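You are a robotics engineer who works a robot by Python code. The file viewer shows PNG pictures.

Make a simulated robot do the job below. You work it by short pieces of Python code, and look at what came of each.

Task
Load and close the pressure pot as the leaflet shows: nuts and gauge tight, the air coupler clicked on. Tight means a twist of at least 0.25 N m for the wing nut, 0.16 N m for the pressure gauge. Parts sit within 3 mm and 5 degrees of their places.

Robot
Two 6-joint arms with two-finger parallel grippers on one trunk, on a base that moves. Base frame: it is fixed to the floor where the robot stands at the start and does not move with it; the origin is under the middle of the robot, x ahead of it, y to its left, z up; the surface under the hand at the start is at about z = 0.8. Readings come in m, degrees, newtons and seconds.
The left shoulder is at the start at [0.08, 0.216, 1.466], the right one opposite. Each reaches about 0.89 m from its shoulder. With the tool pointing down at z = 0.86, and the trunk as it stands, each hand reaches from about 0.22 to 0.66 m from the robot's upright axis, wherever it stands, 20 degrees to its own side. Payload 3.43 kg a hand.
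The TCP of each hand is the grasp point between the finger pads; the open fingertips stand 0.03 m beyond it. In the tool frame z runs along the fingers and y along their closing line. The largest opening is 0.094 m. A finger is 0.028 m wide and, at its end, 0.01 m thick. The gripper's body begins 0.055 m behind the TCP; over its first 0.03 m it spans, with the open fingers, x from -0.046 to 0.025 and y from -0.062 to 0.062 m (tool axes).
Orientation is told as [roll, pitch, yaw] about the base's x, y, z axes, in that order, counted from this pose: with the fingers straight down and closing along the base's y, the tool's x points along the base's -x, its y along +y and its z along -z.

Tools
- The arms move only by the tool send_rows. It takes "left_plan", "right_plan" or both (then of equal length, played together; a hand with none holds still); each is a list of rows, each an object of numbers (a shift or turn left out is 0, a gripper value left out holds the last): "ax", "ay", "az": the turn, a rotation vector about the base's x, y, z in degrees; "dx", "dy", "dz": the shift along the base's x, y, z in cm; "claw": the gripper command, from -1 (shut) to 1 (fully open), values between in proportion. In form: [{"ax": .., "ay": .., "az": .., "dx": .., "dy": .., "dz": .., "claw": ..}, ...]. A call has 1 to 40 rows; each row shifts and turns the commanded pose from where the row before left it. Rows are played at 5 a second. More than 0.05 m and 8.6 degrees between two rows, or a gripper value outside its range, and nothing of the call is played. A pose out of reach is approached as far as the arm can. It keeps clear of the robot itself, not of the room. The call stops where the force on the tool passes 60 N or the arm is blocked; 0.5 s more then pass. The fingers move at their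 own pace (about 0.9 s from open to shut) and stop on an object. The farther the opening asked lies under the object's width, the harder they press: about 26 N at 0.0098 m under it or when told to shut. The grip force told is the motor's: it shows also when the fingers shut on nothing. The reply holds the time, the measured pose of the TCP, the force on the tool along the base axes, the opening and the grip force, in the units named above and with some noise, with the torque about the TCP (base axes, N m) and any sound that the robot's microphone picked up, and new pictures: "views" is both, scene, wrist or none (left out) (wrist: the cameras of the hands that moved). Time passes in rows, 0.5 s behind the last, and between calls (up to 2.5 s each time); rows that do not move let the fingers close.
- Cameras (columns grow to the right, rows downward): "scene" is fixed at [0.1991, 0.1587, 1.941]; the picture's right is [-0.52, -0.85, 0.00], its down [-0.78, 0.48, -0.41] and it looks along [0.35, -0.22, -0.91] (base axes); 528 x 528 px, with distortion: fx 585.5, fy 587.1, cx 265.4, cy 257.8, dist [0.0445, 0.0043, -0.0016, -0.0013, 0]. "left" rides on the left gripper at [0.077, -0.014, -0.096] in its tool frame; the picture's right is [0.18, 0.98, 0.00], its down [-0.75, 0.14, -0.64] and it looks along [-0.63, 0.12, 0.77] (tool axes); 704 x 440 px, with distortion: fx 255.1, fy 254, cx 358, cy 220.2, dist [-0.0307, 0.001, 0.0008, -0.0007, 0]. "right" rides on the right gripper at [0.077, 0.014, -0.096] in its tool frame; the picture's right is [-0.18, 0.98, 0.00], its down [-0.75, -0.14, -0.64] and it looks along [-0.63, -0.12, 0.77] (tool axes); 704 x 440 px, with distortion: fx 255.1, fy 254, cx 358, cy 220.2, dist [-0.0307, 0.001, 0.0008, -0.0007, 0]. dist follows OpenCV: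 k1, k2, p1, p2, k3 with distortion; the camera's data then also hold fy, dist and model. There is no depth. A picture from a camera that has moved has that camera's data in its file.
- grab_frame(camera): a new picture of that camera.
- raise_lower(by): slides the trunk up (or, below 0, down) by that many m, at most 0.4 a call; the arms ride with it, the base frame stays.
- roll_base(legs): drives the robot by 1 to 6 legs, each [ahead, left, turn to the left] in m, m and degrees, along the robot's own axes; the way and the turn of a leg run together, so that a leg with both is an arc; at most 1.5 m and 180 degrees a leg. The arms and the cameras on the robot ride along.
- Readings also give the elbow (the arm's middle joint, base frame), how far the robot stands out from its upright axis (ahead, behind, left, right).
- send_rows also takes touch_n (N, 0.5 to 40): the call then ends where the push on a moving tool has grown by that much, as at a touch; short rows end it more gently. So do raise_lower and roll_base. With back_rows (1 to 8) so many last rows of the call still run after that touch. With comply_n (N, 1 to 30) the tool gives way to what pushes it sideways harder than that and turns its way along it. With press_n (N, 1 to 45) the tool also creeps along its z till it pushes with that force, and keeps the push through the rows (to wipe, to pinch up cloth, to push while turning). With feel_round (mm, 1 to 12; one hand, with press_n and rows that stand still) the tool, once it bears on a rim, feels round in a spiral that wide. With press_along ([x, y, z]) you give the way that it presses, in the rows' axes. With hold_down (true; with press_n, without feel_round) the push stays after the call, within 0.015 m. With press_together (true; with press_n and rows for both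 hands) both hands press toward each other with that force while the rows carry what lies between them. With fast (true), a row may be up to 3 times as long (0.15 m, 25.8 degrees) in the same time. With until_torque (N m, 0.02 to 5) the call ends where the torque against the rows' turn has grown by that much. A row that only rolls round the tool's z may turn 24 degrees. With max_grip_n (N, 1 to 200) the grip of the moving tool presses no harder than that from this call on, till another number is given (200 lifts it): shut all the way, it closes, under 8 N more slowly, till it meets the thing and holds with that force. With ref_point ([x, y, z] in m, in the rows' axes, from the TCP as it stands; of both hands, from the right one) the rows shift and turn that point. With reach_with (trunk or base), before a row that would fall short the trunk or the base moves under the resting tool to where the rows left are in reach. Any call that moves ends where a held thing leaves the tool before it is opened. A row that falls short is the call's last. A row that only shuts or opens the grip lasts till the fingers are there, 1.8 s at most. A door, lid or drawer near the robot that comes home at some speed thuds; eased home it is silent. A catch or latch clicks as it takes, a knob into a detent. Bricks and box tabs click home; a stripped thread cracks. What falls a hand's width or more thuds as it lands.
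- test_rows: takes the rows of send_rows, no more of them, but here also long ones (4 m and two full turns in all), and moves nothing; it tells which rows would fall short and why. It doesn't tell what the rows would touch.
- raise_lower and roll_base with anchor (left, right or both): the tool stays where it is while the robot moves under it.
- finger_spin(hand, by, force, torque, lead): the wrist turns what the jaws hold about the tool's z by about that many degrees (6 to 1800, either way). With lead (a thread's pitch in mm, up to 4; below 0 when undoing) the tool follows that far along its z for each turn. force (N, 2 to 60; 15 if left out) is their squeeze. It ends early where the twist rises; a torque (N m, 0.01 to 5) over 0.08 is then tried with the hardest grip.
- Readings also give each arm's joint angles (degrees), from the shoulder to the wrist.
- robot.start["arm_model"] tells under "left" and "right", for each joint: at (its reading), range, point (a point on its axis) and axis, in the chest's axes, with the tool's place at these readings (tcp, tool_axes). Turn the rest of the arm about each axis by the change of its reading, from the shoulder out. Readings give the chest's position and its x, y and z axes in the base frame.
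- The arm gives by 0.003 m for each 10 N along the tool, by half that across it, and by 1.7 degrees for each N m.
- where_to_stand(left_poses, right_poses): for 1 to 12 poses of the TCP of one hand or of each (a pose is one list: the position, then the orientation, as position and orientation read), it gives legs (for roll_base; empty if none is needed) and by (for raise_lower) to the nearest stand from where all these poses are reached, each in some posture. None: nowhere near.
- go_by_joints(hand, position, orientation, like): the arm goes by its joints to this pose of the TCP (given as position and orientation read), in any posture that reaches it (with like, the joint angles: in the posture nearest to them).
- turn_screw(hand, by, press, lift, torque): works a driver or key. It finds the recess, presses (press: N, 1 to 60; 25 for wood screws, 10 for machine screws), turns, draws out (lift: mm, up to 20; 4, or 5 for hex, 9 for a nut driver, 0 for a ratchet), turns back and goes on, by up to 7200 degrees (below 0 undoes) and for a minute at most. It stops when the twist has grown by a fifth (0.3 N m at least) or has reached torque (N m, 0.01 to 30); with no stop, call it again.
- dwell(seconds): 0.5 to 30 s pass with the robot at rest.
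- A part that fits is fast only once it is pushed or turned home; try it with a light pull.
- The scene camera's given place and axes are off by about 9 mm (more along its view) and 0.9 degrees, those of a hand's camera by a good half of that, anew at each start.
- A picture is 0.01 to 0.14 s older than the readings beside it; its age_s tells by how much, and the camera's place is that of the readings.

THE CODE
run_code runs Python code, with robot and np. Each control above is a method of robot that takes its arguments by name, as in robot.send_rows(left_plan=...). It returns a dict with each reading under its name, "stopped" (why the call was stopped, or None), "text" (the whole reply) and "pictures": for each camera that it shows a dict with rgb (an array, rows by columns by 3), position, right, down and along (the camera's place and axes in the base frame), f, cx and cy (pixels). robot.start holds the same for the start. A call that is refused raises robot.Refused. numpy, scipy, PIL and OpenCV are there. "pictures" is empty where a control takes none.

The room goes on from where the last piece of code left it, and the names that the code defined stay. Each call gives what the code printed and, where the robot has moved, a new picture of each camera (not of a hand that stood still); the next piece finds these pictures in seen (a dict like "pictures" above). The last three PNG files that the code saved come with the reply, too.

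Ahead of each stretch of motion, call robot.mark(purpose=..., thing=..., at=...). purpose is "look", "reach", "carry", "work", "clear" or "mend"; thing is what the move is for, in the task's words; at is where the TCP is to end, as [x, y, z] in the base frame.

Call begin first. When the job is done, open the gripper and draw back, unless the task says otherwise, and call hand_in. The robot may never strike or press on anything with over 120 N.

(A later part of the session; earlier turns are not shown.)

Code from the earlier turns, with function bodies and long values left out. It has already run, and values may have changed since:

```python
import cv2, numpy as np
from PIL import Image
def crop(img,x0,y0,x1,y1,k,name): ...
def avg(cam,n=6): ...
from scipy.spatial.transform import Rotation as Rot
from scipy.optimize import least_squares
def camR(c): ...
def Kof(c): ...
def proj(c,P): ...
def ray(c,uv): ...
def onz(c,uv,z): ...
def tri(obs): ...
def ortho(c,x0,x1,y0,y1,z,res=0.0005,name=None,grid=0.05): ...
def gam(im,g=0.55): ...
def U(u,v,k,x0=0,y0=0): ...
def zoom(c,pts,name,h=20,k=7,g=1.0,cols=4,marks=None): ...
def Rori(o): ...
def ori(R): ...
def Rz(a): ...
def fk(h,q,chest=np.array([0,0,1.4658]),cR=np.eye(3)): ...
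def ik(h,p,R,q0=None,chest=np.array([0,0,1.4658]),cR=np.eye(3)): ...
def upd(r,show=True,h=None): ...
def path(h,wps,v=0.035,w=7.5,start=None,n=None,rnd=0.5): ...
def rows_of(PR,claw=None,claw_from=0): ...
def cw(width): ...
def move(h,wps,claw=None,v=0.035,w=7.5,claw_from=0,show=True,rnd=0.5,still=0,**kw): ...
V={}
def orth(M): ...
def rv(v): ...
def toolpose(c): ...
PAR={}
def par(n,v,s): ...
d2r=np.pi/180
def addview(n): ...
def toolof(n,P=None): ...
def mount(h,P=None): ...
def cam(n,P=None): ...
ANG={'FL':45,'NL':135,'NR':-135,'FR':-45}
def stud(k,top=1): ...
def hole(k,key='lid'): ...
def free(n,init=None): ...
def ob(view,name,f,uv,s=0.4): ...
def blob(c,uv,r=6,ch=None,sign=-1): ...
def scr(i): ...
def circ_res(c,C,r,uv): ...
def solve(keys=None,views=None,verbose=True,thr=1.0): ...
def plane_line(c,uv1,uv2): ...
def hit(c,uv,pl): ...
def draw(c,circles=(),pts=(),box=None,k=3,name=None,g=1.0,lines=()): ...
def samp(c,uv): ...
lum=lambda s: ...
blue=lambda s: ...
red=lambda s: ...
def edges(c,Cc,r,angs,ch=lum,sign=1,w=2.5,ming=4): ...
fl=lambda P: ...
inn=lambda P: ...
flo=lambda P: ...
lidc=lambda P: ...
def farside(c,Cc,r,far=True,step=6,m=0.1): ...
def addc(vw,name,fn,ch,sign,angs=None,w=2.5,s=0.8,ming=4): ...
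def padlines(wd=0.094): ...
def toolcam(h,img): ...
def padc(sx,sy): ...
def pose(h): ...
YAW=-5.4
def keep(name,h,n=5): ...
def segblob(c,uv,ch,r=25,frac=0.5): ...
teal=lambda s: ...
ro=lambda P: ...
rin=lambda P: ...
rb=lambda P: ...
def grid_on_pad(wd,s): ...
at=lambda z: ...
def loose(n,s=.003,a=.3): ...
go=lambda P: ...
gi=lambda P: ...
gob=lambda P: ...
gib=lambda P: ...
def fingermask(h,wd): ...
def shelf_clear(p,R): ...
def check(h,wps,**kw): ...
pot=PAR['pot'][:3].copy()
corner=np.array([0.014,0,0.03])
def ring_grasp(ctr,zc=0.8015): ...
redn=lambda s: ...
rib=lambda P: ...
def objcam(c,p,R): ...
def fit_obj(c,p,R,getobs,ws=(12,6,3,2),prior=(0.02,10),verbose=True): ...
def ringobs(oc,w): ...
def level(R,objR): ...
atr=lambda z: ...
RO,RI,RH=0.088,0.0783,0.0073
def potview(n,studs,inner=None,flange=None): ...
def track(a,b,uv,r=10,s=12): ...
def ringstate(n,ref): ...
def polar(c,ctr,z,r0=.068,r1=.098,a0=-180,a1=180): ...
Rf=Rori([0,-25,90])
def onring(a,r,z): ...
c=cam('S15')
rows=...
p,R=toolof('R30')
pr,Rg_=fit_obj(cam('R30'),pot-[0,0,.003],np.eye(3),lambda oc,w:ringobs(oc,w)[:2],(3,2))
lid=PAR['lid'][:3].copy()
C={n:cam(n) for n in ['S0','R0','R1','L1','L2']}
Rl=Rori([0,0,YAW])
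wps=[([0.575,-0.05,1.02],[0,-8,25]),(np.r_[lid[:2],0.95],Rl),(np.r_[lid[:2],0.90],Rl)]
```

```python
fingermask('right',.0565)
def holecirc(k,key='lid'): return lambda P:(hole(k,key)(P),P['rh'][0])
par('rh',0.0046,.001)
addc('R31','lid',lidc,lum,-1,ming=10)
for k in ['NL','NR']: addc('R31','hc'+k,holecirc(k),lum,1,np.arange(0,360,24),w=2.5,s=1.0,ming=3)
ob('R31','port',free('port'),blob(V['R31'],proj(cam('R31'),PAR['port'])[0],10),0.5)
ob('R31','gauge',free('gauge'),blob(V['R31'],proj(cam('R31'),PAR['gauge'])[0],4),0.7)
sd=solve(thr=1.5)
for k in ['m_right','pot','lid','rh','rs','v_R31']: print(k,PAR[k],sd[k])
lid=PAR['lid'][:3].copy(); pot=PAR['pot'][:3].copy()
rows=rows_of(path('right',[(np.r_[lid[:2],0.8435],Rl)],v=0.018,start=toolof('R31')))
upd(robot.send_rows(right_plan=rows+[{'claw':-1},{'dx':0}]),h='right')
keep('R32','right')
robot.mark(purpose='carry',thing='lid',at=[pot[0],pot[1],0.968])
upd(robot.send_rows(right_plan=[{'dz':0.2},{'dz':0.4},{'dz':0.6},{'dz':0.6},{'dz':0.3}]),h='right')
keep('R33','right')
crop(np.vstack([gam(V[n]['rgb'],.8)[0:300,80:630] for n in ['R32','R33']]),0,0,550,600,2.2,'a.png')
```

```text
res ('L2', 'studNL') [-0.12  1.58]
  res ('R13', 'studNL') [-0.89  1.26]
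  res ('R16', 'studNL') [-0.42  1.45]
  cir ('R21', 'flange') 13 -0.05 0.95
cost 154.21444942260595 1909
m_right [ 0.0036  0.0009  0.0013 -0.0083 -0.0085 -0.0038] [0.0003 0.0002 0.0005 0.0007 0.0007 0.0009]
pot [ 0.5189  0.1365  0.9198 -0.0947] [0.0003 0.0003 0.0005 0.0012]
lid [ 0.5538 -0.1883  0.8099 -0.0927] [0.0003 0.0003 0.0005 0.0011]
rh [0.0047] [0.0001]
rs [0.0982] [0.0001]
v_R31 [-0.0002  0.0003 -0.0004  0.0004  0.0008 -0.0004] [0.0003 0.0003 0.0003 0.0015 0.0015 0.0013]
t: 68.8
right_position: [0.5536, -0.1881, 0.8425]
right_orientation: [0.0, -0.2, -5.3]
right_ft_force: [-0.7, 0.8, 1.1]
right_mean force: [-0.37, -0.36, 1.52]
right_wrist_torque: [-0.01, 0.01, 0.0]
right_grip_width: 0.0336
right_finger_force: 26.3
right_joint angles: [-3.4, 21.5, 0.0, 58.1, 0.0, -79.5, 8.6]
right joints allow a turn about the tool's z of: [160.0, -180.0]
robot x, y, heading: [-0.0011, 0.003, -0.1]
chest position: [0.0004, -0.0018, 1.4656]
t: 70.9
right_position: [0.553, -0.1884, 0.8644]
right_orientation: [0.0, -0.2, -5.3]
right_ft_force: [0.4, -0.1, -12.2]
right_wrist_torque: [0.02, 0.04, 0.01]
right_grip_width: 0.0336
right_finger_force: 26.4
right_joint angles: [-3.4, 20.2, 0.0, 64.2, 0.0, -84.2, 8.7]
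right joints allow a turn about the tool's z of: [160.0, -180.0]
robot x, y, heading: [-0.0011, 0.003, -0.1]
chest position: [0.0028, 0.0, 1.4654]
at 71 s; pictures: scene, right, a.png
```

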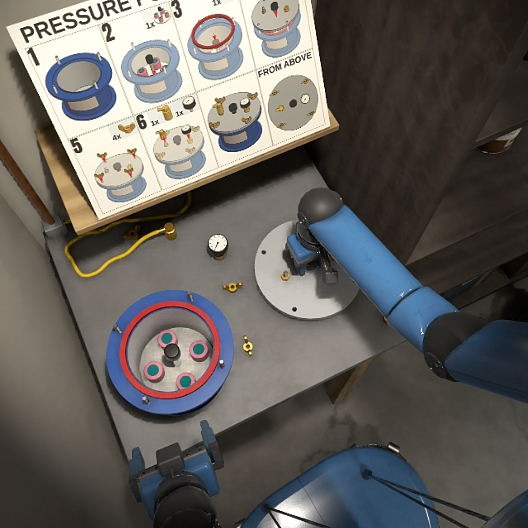

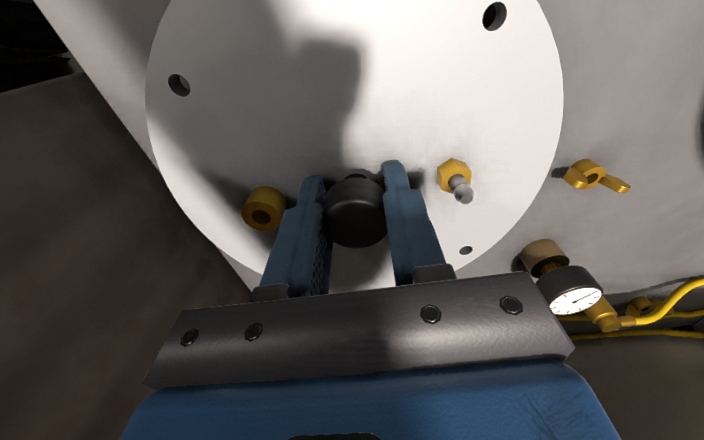

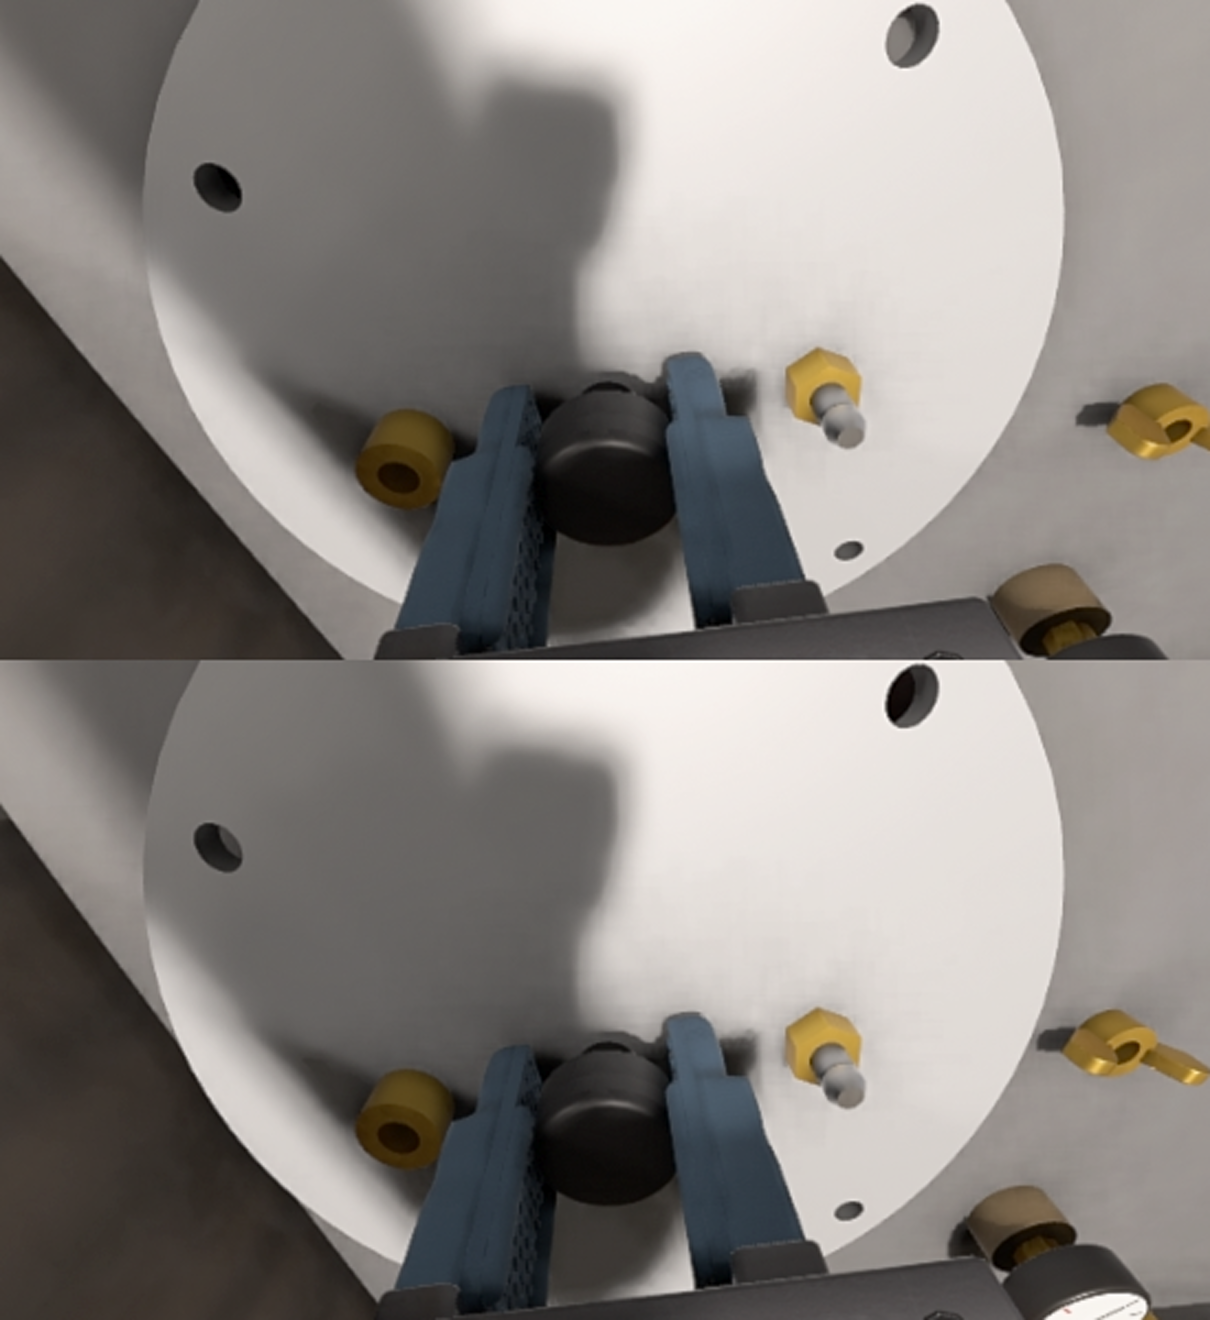

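```python
fingermask('right',.0336)
RS=PAR['rs'][0]; HP={k:np.array([RS*np.cos(a*d2r),RS*np.sin(a*d2r),0]) for k,a in ANG.items()}
def lidobs(holes):
    def g(oc,w):
        Z=np.zeros(3); o=[(Z,PAR['rl'][0],edges(oc,Z,PAR['rl'][0],farside(oc,Z,.112,step=3),lum,-1,w,8))]
        for k in holes: o.append((HP[k],.0047,edges(oc,HP[k],.0047,np.arange(0,360,15),lum,1,min(w,3),3)))
        return o
    return g
p,R=toolof('R32')
lp,lR=fit_obj(cam('R32'),lid,Rz(np.degrees(PAR['lid'][3])),lidobs(['NL','NR','FL']),(4,2,2)); print(lp-lid,Rot.from_matrix(lR).as_euler('xyz',degrees=True))
lid_p,lid_R=fit_obj(toolcam('right',V['R33']),R.T@(lp-p),R.T@lR,lidobs(['NL','NR','FL']),(2,2)); print(lid_p,R.T@(lp-p))
PYAW=np.degrees(PAR['pot'][3]); Rl2=Rz(PYAW)@lid_R.T
atl=lambda zb: np.r_[pot[:2],zb+0.01]-Rl2@lid_p
print(atl(.96),ori(Rl2))
p,R=pose('right')
wps=[([0.548,-0.175,0.95],R),([0.540,-0.125,1.018],Rl2),(atl(0.972),Rl2),(atl(0.959),Rl2)]
check('right',wps+[(atl(.92),Rl2)])
move('right',wps,v=0.018,rnd=0.8)
keep('R34','right');keep('S18','scene',12);keep('L17','left',10)
```

```text
fit n 118 med 0.21 sd [0.     0.0001 0.0001 0.0011 0.0011 0.0005]
[ 0.0004 -0.0002 -0.0004] [-0.0438 -0.2186 -5.3081]
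fit n 114 med 0.21 sd [0.     0.0001 0.0001 0.0011 0.0011 0.0005]
[-0.0003  0.0001  0.0334] [-0.0003  0.0001  0.0335]
[0.5187 0.1364 1.0034] [ 0.1088  0.1533 -5.3641]
shelf clearance 0.0792 | every row is in reach
t: 76.9
right_position: [0.5185, 0.1367, 1.0015]
right_orientation: [-0.1, -0.1, -5.3]
right_ft_force: [0.2, -0.7, -10.8]
right_wrist_torque: [-0.01, 0.04, -0.03]
right_grip_width: 0.0336
right_finger_force: 25.9
right_joint angles: [-38.9, 35.9, 0.0, 63.4, 0.0, -99.3, 44.2]
right joints allow a turn about the tool's z of: [120.0, -210.0]
robot x, y, heading: [-0.0011, 0.003, -0.1]
chest position: [0.0009, 0.0001, 1.4649]
at 77 s; pictures: scene, right
```

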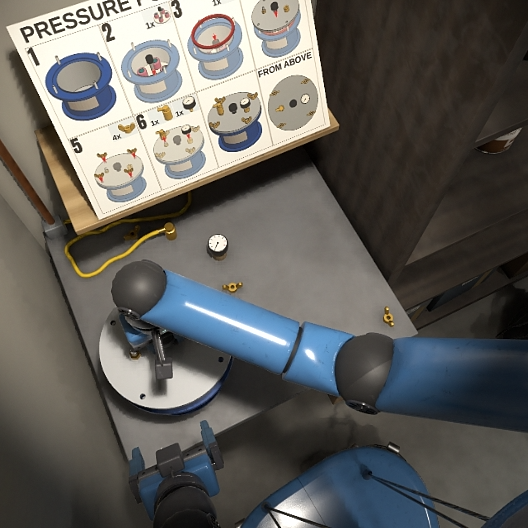

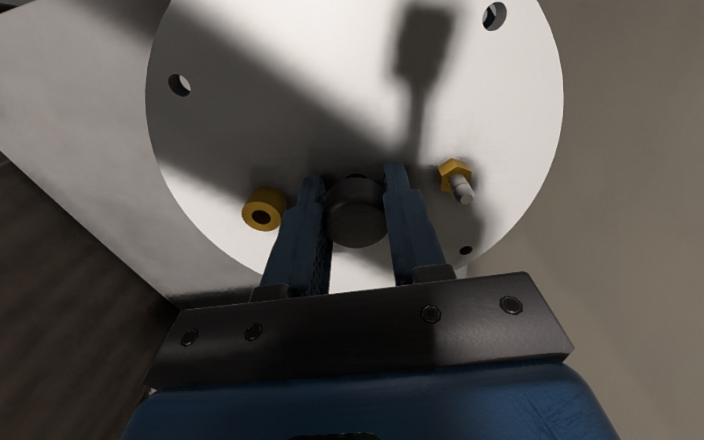

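```python
p,R=toolof('R34'); lp,lR=p+R@lid_p,R@lid_R; print('kin',lp-pot,Rot.from_matrix(lR).as_euler('xyz',degrees=True),PYAW)
cs=[(lp,.112)]+[(lp+lR@HP[k],.0047) for k in ANG]; sp=[stud(k)(PAR) for k in ANG]
draw(cam('S18'),cs,[],(90,290,245,425),7,'a.png',.8)
draw(cam('L17'),cs,sp,(215,70,435,215),6.5,'b.png',.7)
c=cam('R34'); cc=[(s,.003) for s in sp]+[(s-[0,0,.001],.004) for s in sp]
Image.fromarray(np.hstack([draw(c,cc,[],(465,0,525,50),12,None,.5),draw(c,cc,[],(152,58,212,108),12,None,.5)])).save('c.png')
```

```text
kin [0.0002 0.0002 0.0486] [-0.1788 -0.194  -5.3682] -5.426452767975
at 77 s; pictures: a.png, b.png, c.png
```

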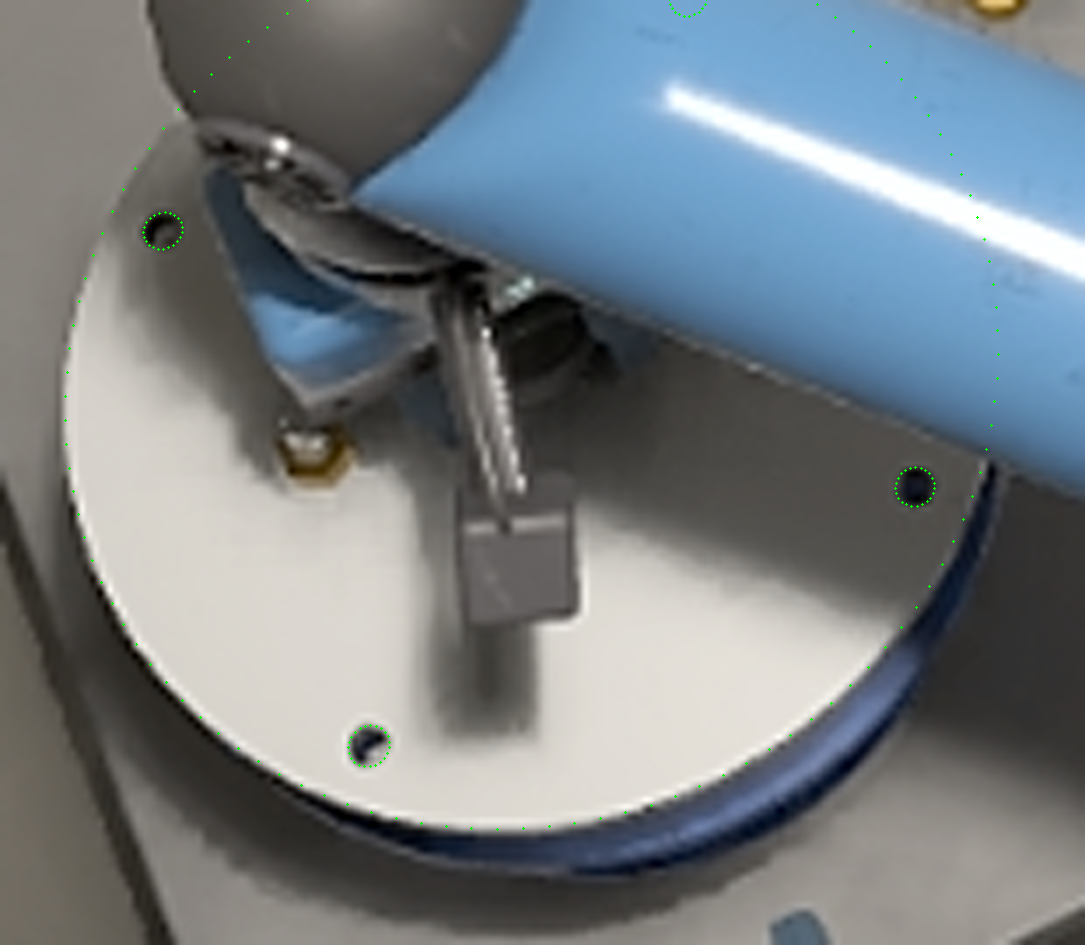

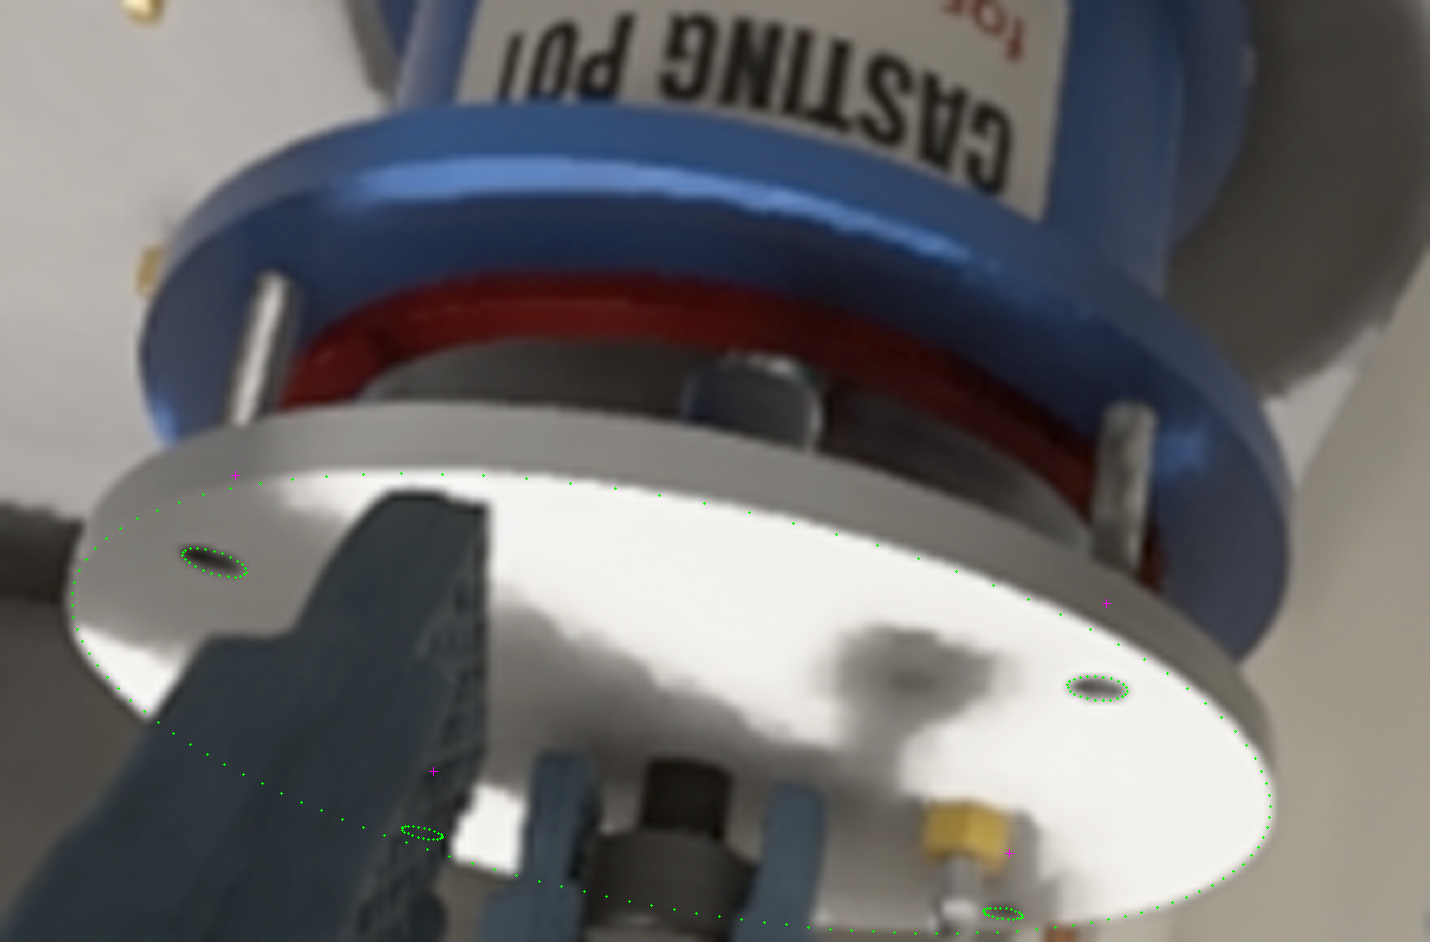

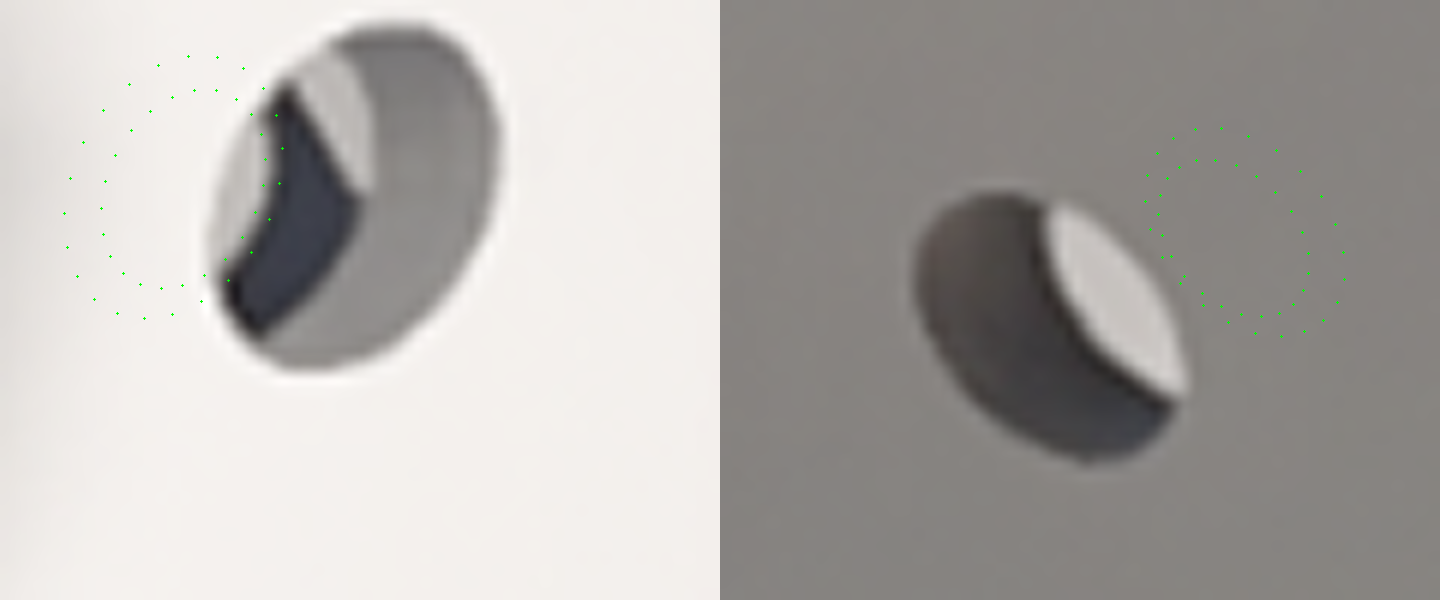

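```python
upd(robot.send_rows(right_plan=[{'dz':-0.2}]*5+[{'dz':-0.4}]*5+[{'dz':-0.15}]*5,touch_n=7),h='right')
keep('R35','right');keep('L18','left',8)
p,R=toolof('R35'); lp,lR=p+R@lid_p,R@lid_R; print('kin',lp-pot)
draw(cam('L18'),[(lp,.112)],sp,(215,70,435,215),6.5,'b.png',.7);
```

```text
t: 80.5
right_position: [0.5168, 0.1377, 0.9691]
right_orientation: [0.1, 0.1, -5.2]
right_ft_force: [0.1, -0.9, -10.4]
right_wrist_torque: [0.06, 0.01, 0.03]
right_grip_width: 0.0336
right_finger_force: 25.5
right_joint angles: [-38.9, 35.8, 0.0, 57.4, 0.0, -93.2, 44.1]
right joints allow a turn about the tool's z of: [120.0, -210.0]
robot x, y, heading: [-0.0011, 0.003, -0.1]
chest position: [0.0004, 0.0001, 1.4648]
stopped in row 15 (right hand): the force on the tool changed by as much as was asked; the commanded pose now lies on the row's line, as far along as the tool got
kin [-0.0015  0.0002  0.0151]
at 81 s; pictures: scene, right, b.png
```

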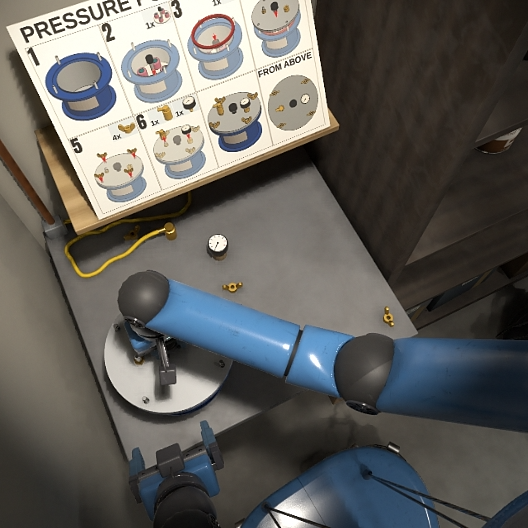

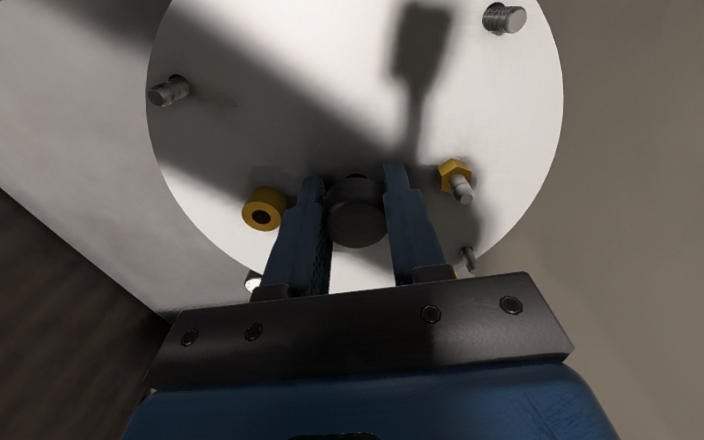

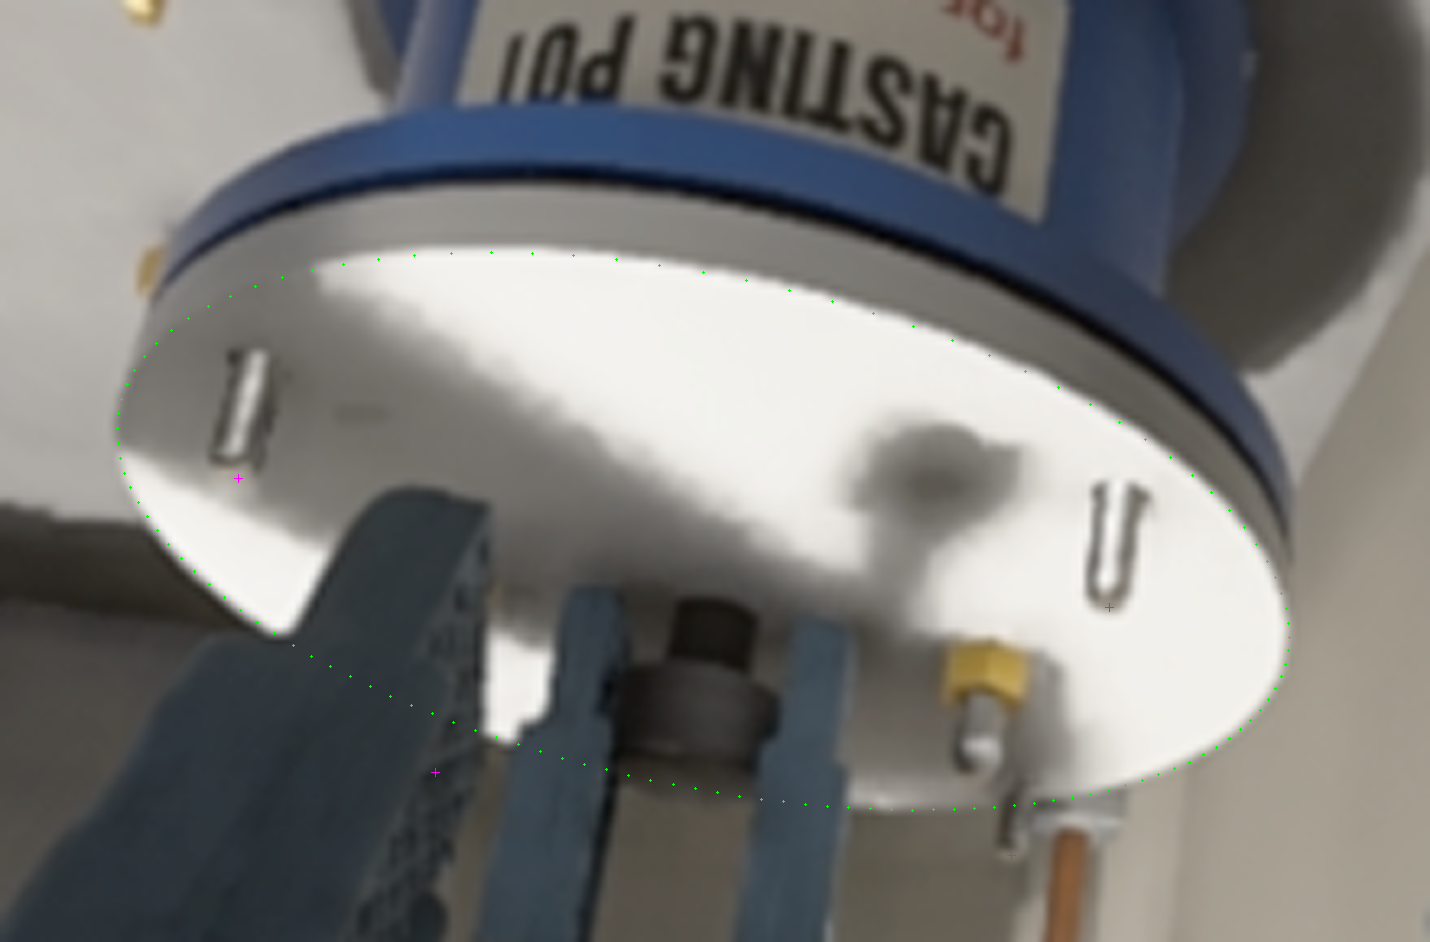

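```python
c=cam('S2'); w=onz(c,[U(905,154,7,95,265),U(1018,134,7,95,265)],0.82); yC=np.degrees(np.arctan2(*(w[0]-w[1])[[1,0]])); print(yC,np.linalg.norm(w[0]-w[1]))
robot.mark(purpose='clear',thing='lid',at=[0.52,0.13,1.03])
upd(robot.send_rows(right_plan=[{'dz':-0.15},{'dz':-0.15},{'claw':cw(0.05)}]),h='right')
keep('R36','right')
nC=PAR['nutC']; Rn=Rori([0,0,yC]); p,R=pose('right')
robot.mark(purpose='reach',thing='wing nut',at=[nC[0],nC[1],0.832])
wps=[(p+[0,0,0.055],None),([0.56,0.04,1.03],[0,0,40]),([nC[0]-0.003,nC[1]-0.005,0.97],Rn),([nC[0],nC[1],0.875],Rn)]
check('right',wps+[([nC[0],nC[1],0.831],Rn)])
move('right',wps,v=0.035,w=8,claw=cw(0.04),claw_from=4)
keep('R37','right');keep('S19','scene',12)
draw(cam('R37'),[(np.r_[nC[:2],.81],.01),(np.r_[nC[:2],.81],.004),(np.r_[nC[:2],.80],.01)],[],(290,80,420,200),8,'a.png',.7);
```

```text
69.56781618966878 0.03347191651101894
t: 82.2
right_position: [0.5167, 0.1374, 0.9652]
right_orientation: [0.1, 0.1, -5.1]
right_ft_force: [-0.3, 0.5, 0.5]
right_wrist_torque: [0.01, -0.02, -0.01]
right_grip_width: 0.0505
right_finger_force: 0.0
right_joint angles: [-38.8, 35.9, 0.0, 56.6, 0.0, -92.5, 44.0]
right joints allow a turn about the tool's z of: [120.0, -210.0]
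robot x, y, heading: [-0.0011, 0.003, -0.1]
chest position: [0.0012, 0.0004, 1.4652]
shelf clearance 0.0424 | right hand would fall short: row 16, 17 (row 16: the arm is stretched; short by 0.011 m and 0.0 degrees; the last pose is in reach with the trunk moved by -0.15 m; with reach_with the robot looks for a place from which the rows are in reach)
t: 85.8
right_position: [0.604, -0.0354, 0.8757]
right_orientation: [0.1, 0.2, 69.2]
right_ft_force: [-0.3, -0.1, 0.1]
right_wrist_torque: [0.02, 0.03, 0.0]
right_grip_width: 0.0407
right_finger_force: 0.0
right_joint angles: [-19.0, 41.0, 0.0, 30.6, -0.1, -71.7, -50.2]
right joints allow a turn about the tool's z of: [220.0, -120.0]
robot x, y, heading: [-0.0011, 0.003, -0.1]
chest position: [0.0008, 0.0001, 1.4652]
at 86 s; pictures: scene, right, a.png
```

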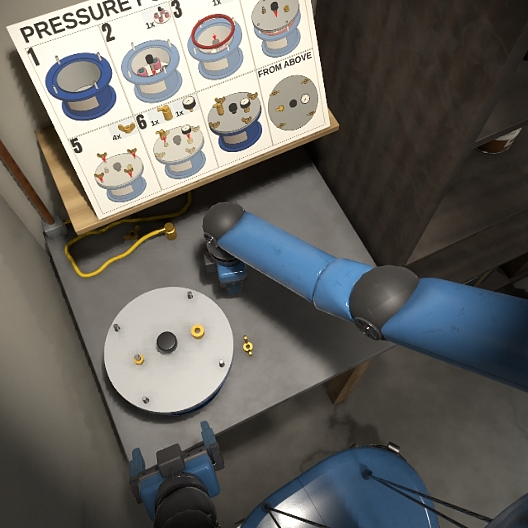

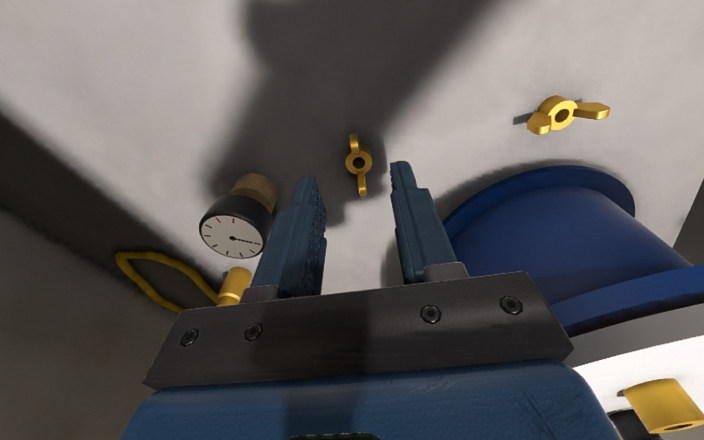

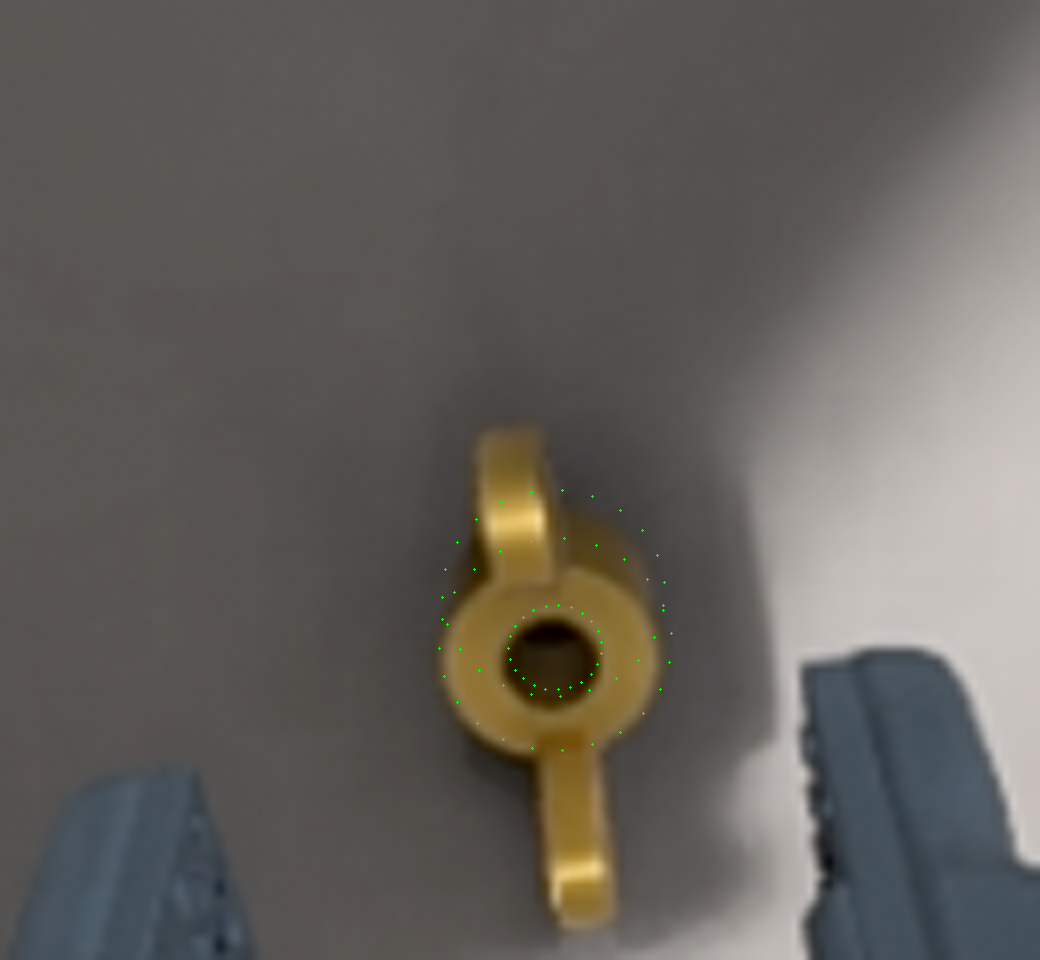

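```python
ob('R37','nutC',free('nutC'),U(551,663,8,290,80),0.3)
ob('R17','nutC',free('nutC'),U(1479,162,2.2),0.8)
ob('R33','nutC',free('nutC'),U(1127,1051-660,2.2,80,0),0.6)
ob('R31','nutC',free('nutC'),blob(V['R31'],proj(cam('R31'),PAR['nutC'])[0],7),0.5)
ob('R37','nutB',free('nutB'),blob(V['R37'],(562,115),10),0.5)
ob('R37','gauge',free('gauge'),blob(V['R37'],(232,238),4),0.7)
solve(['nutC','nutB','gauge','v_R37','v_R33'],thr=1.6); print(PAR['nutC'],PAR['nutB'],PAR['gauge'],PAR['v_R37'])
def sideview(c,ctr,yaw,off,w=0.03,z0=0.795,z1=0.832,res=0.0001,g=.7):
    a=np.array([np.cos(yaw*d2r),np.sin(yaw*d2r),0]); n=np.array([-a[1],a[0],0]); n*=np.sign(n@(c['position']-np.r_[ctr[:2],0]))
    s=np.arange(-w,w,res); z=np.arange(z1,z0,-res); S_,Z=np.meshgrid(s,z)
    P=np.r_[ctr[:2],0]+off*n+S_.ravel()[:,None]*a+Z.ravel()[:,None]*[0,0,1]; uv=proj(c,P).astype(np.float32)
    im=cv2.remap(gam(c['rgb'],g),uv[:,0].reshape(Z.shape),uv[:,1].reshape(Z.shape),cv2.INTER_CUBIC)
    for ss in np.arange(-w,w,.005):
        for zz in np.arange(np.ceil(z0/.005)*.005,z1,.005):
            cv2.circle(im,(int(round((ss+w)/res)),int(round((z1-zz)/res))),2 if abs(ss)<1e-6 else 1,(0,255,0),-1)
            if ss==-w: cv2.putText(im,'%.3f'%zz,(2,int((z1-zz)/res)),0,.4,(0,255,0),1)
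    return im
Image.fromarray(np.vstack([np.hstack([sideview(cam('R1'),PAR['nutC'],yC,.0025),sideview(cam('R31'),PAR['nutC'],yC,.0025)]),np.hstack([sideview(cam('R33'),PAR['nutC'],yC,.0025),sideview(cam('R37'),PAR['nutB'],-13,.0025)])])).save('a.png')
```

```text
cir ('R21', 'flange') 13 -0.05 0.95
cost 126.70291462238539 1575
[ 0.6032 -0.0341  0.8116] [0.4784 0.0035 0.8109] [ 0.6868 -0.0499  0.8543] [-0.0002  0.0001 -0.0005 -0.0001 -0.0001 -0.    ]
at 86 s; pictures: a.png
```

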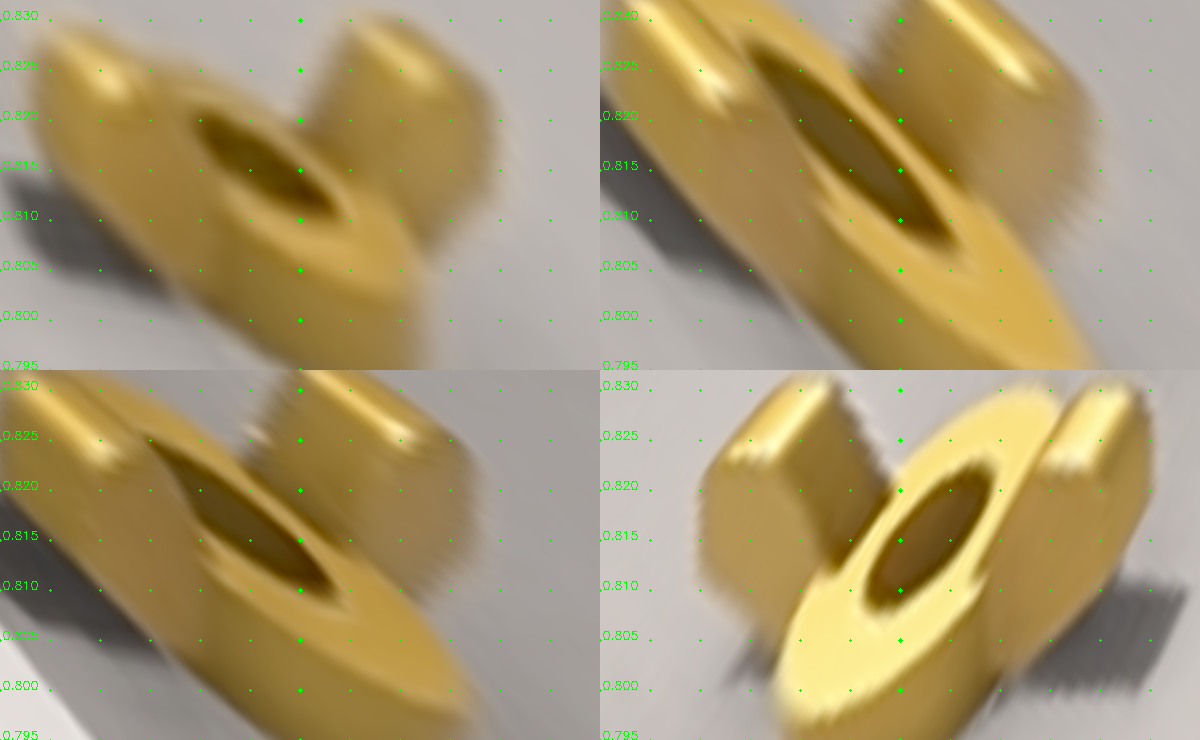

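```python
nC=PAR['nutC'].copy()
upd(robot.raise_lower(by=-0.033),False)
keep('R38','right',3); p,R=toolof('R38'); print(p)
rows=rows_of(path('right',[([nC[0],nC[1],0.8318],Rn)],start=(p,R),n=3))
upd(robot.send_rows(right_plan=rows+[{'claw':-1},{'dx':0}]),h='right')
keep('R39','right')
sFR=stud('FR')(PAR)
robot.mark(purpose='carry',thing='wing nut',at=[sFR[0],sFR[1],0.985])
upd(robot.send_rows(right_plan=[{'dz':0.4},{'dz':1.0},{'dz':1.2}]),False)
keep('R40','right')
crop(np.hstack([gam(V[n]['rgb'],.7)[130:250,300:410] for n in ['R39','R40']]),0,0,220,120,7,'a.png')
```

```text
[ 0.6042 -0.0351  0.8429]
t: 88.8
right_position: [0.6021, -0.0342, 0.8318]
right_orientation: [0.0, -0.4, 69.7]
right_ft_force: [0.1, 0.2, -0.2]
right_mean force: [-0.42, 0.47, 0.14]
right_wrist_torque: [0.01, -0.01, 0.06]
right_grip_width: 0.0166
right_finger_force: 26.0
right_joint angles: [-19.1, 42.3, 0.0, 26.0, 0.3, -67.9, -50.7]
right joints allow a turn about the tool's z of: [220.0, -120.0]
robot x, y, heading: [-0.0011, 0.003, -0.1]
chest position: [0.0002, 0.0004, 1.4315]
at 90 s; pictures: scene, right, left, a.png
```

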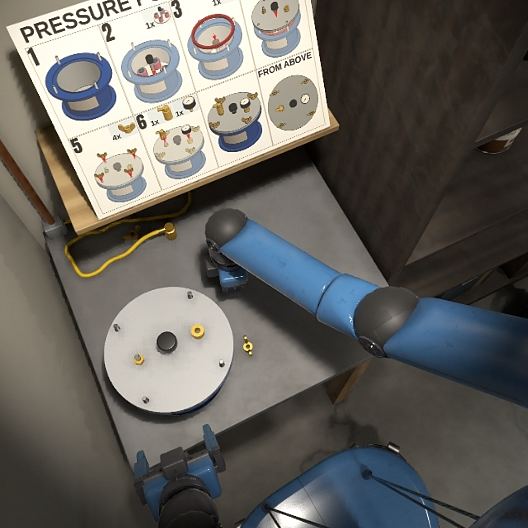

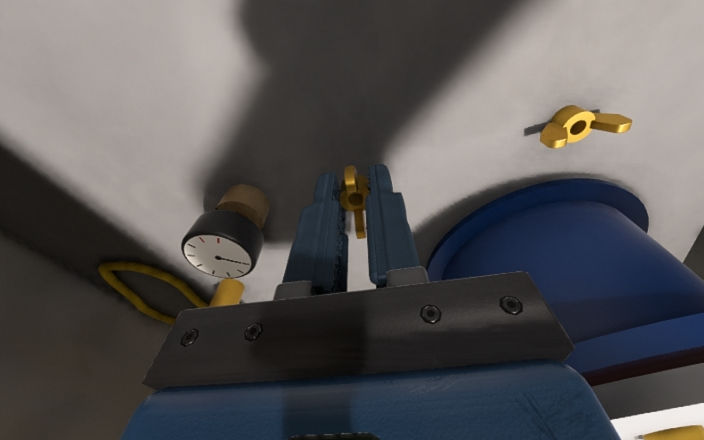

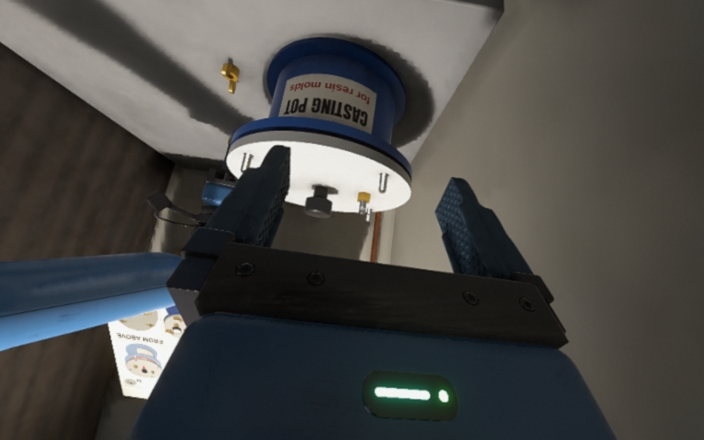

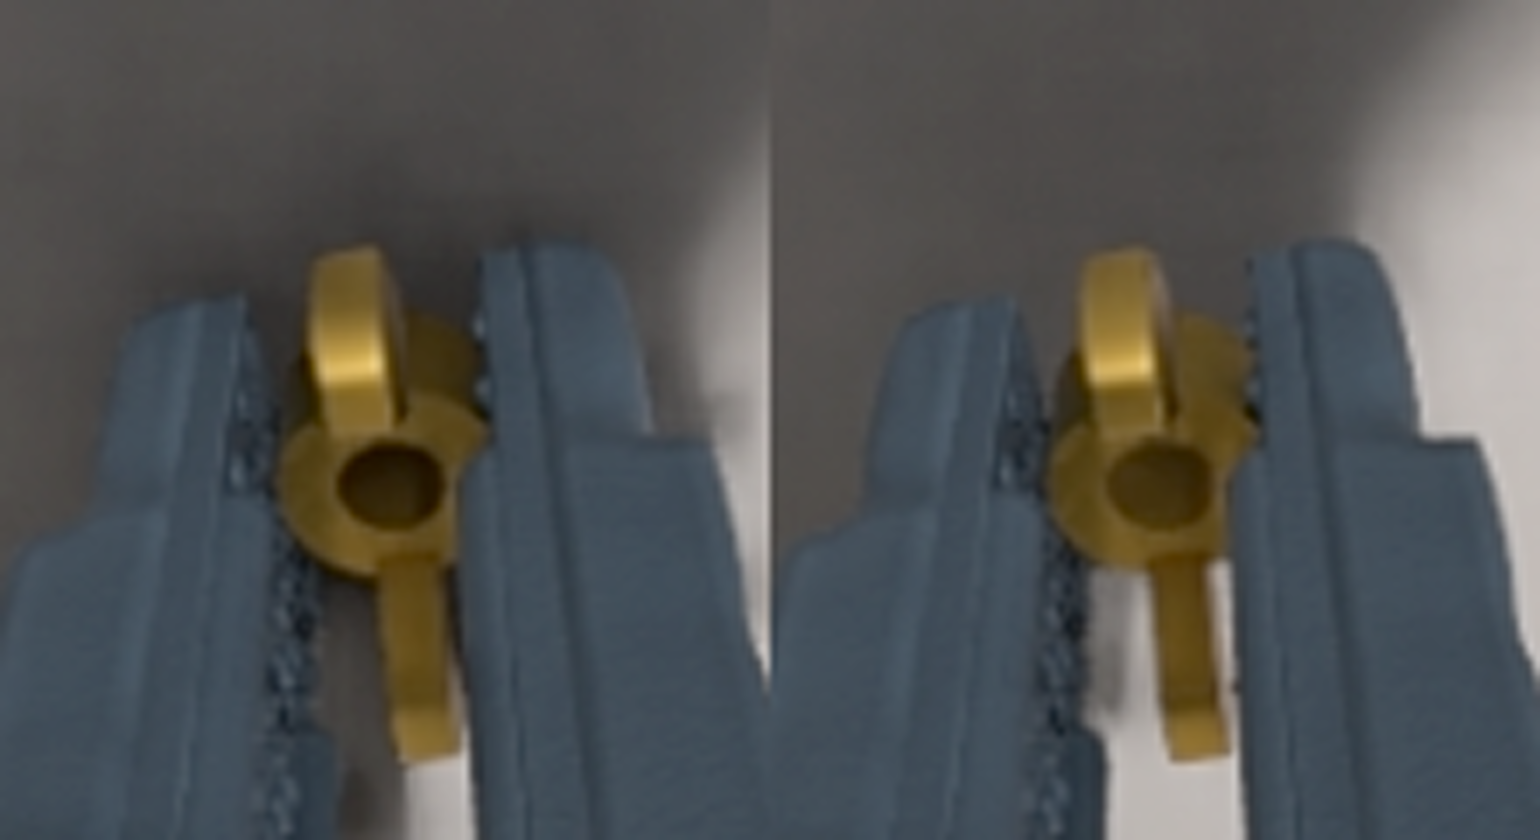

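```python
p,R=toolof('R39'); hp=onz(cam('R39'),U(390,486,7,300,130),0.8112)[0]; nut_t=R.T@(np.r_[hp[:2],0.80]-p); print(nut_t)
Rs_=Rori([0,0,130]); atn=lambda s,dz,R_: s+[0,0,dz]-R_@nut_t
p,R=pose('right')
wps=[([0.601,-0.03,0.99],[0,0,100]),(atn(sFR,0.03,Rs_)+[0.003,-0.02,0.003],[0,0,125]),(atn(sFR,0.022,Rs_),Rs_)]
check('right',wps)
move('right',wps,v=0.03,w=8)
keep('R41','right')
LZ=0.9347; par('lidz',LZ,.002); par('lidxy',pot[:2],.001); lid2=lambda P:(np.r_[P['lidxy'],P['lidz']],P['rl'][0])
sp=[stud(k)(PAR) for k in ANG]
draw(cam('R41'),[lid2(PAR)]+[(s,.003) for s in sp],[],(250,40,704,300),3.3,'a.png',.8);
```

```text
[-0.0002 -0.0003  0.0318]
shelf clearance 0.043 | every row is in reach
t: 92.2
right_position: [0.5838, 0.0606, 1.0064]
right_orientation: [-0.3, 0.2, 129.8]
right_ft_force: [0.6, 0.1, -1.4]
right_wrist_torque: [0.0, 0.02, 0.0]
right_grip_width: 0.0166
right_finger_force: 26.1
right_joint angles: [-28.9, 38.6, 0.0, 65.4, -0.1, -103.6, -101.1]
right joints allow a turn about the tool's z of: [270.0, -70.0]
robot x, y, heading: [-0.0011, 0.003, -0.1]
chest position: [0.0002, 0.0006, 1.4315]
at 92 s; pictures: scene, right, a.png
```

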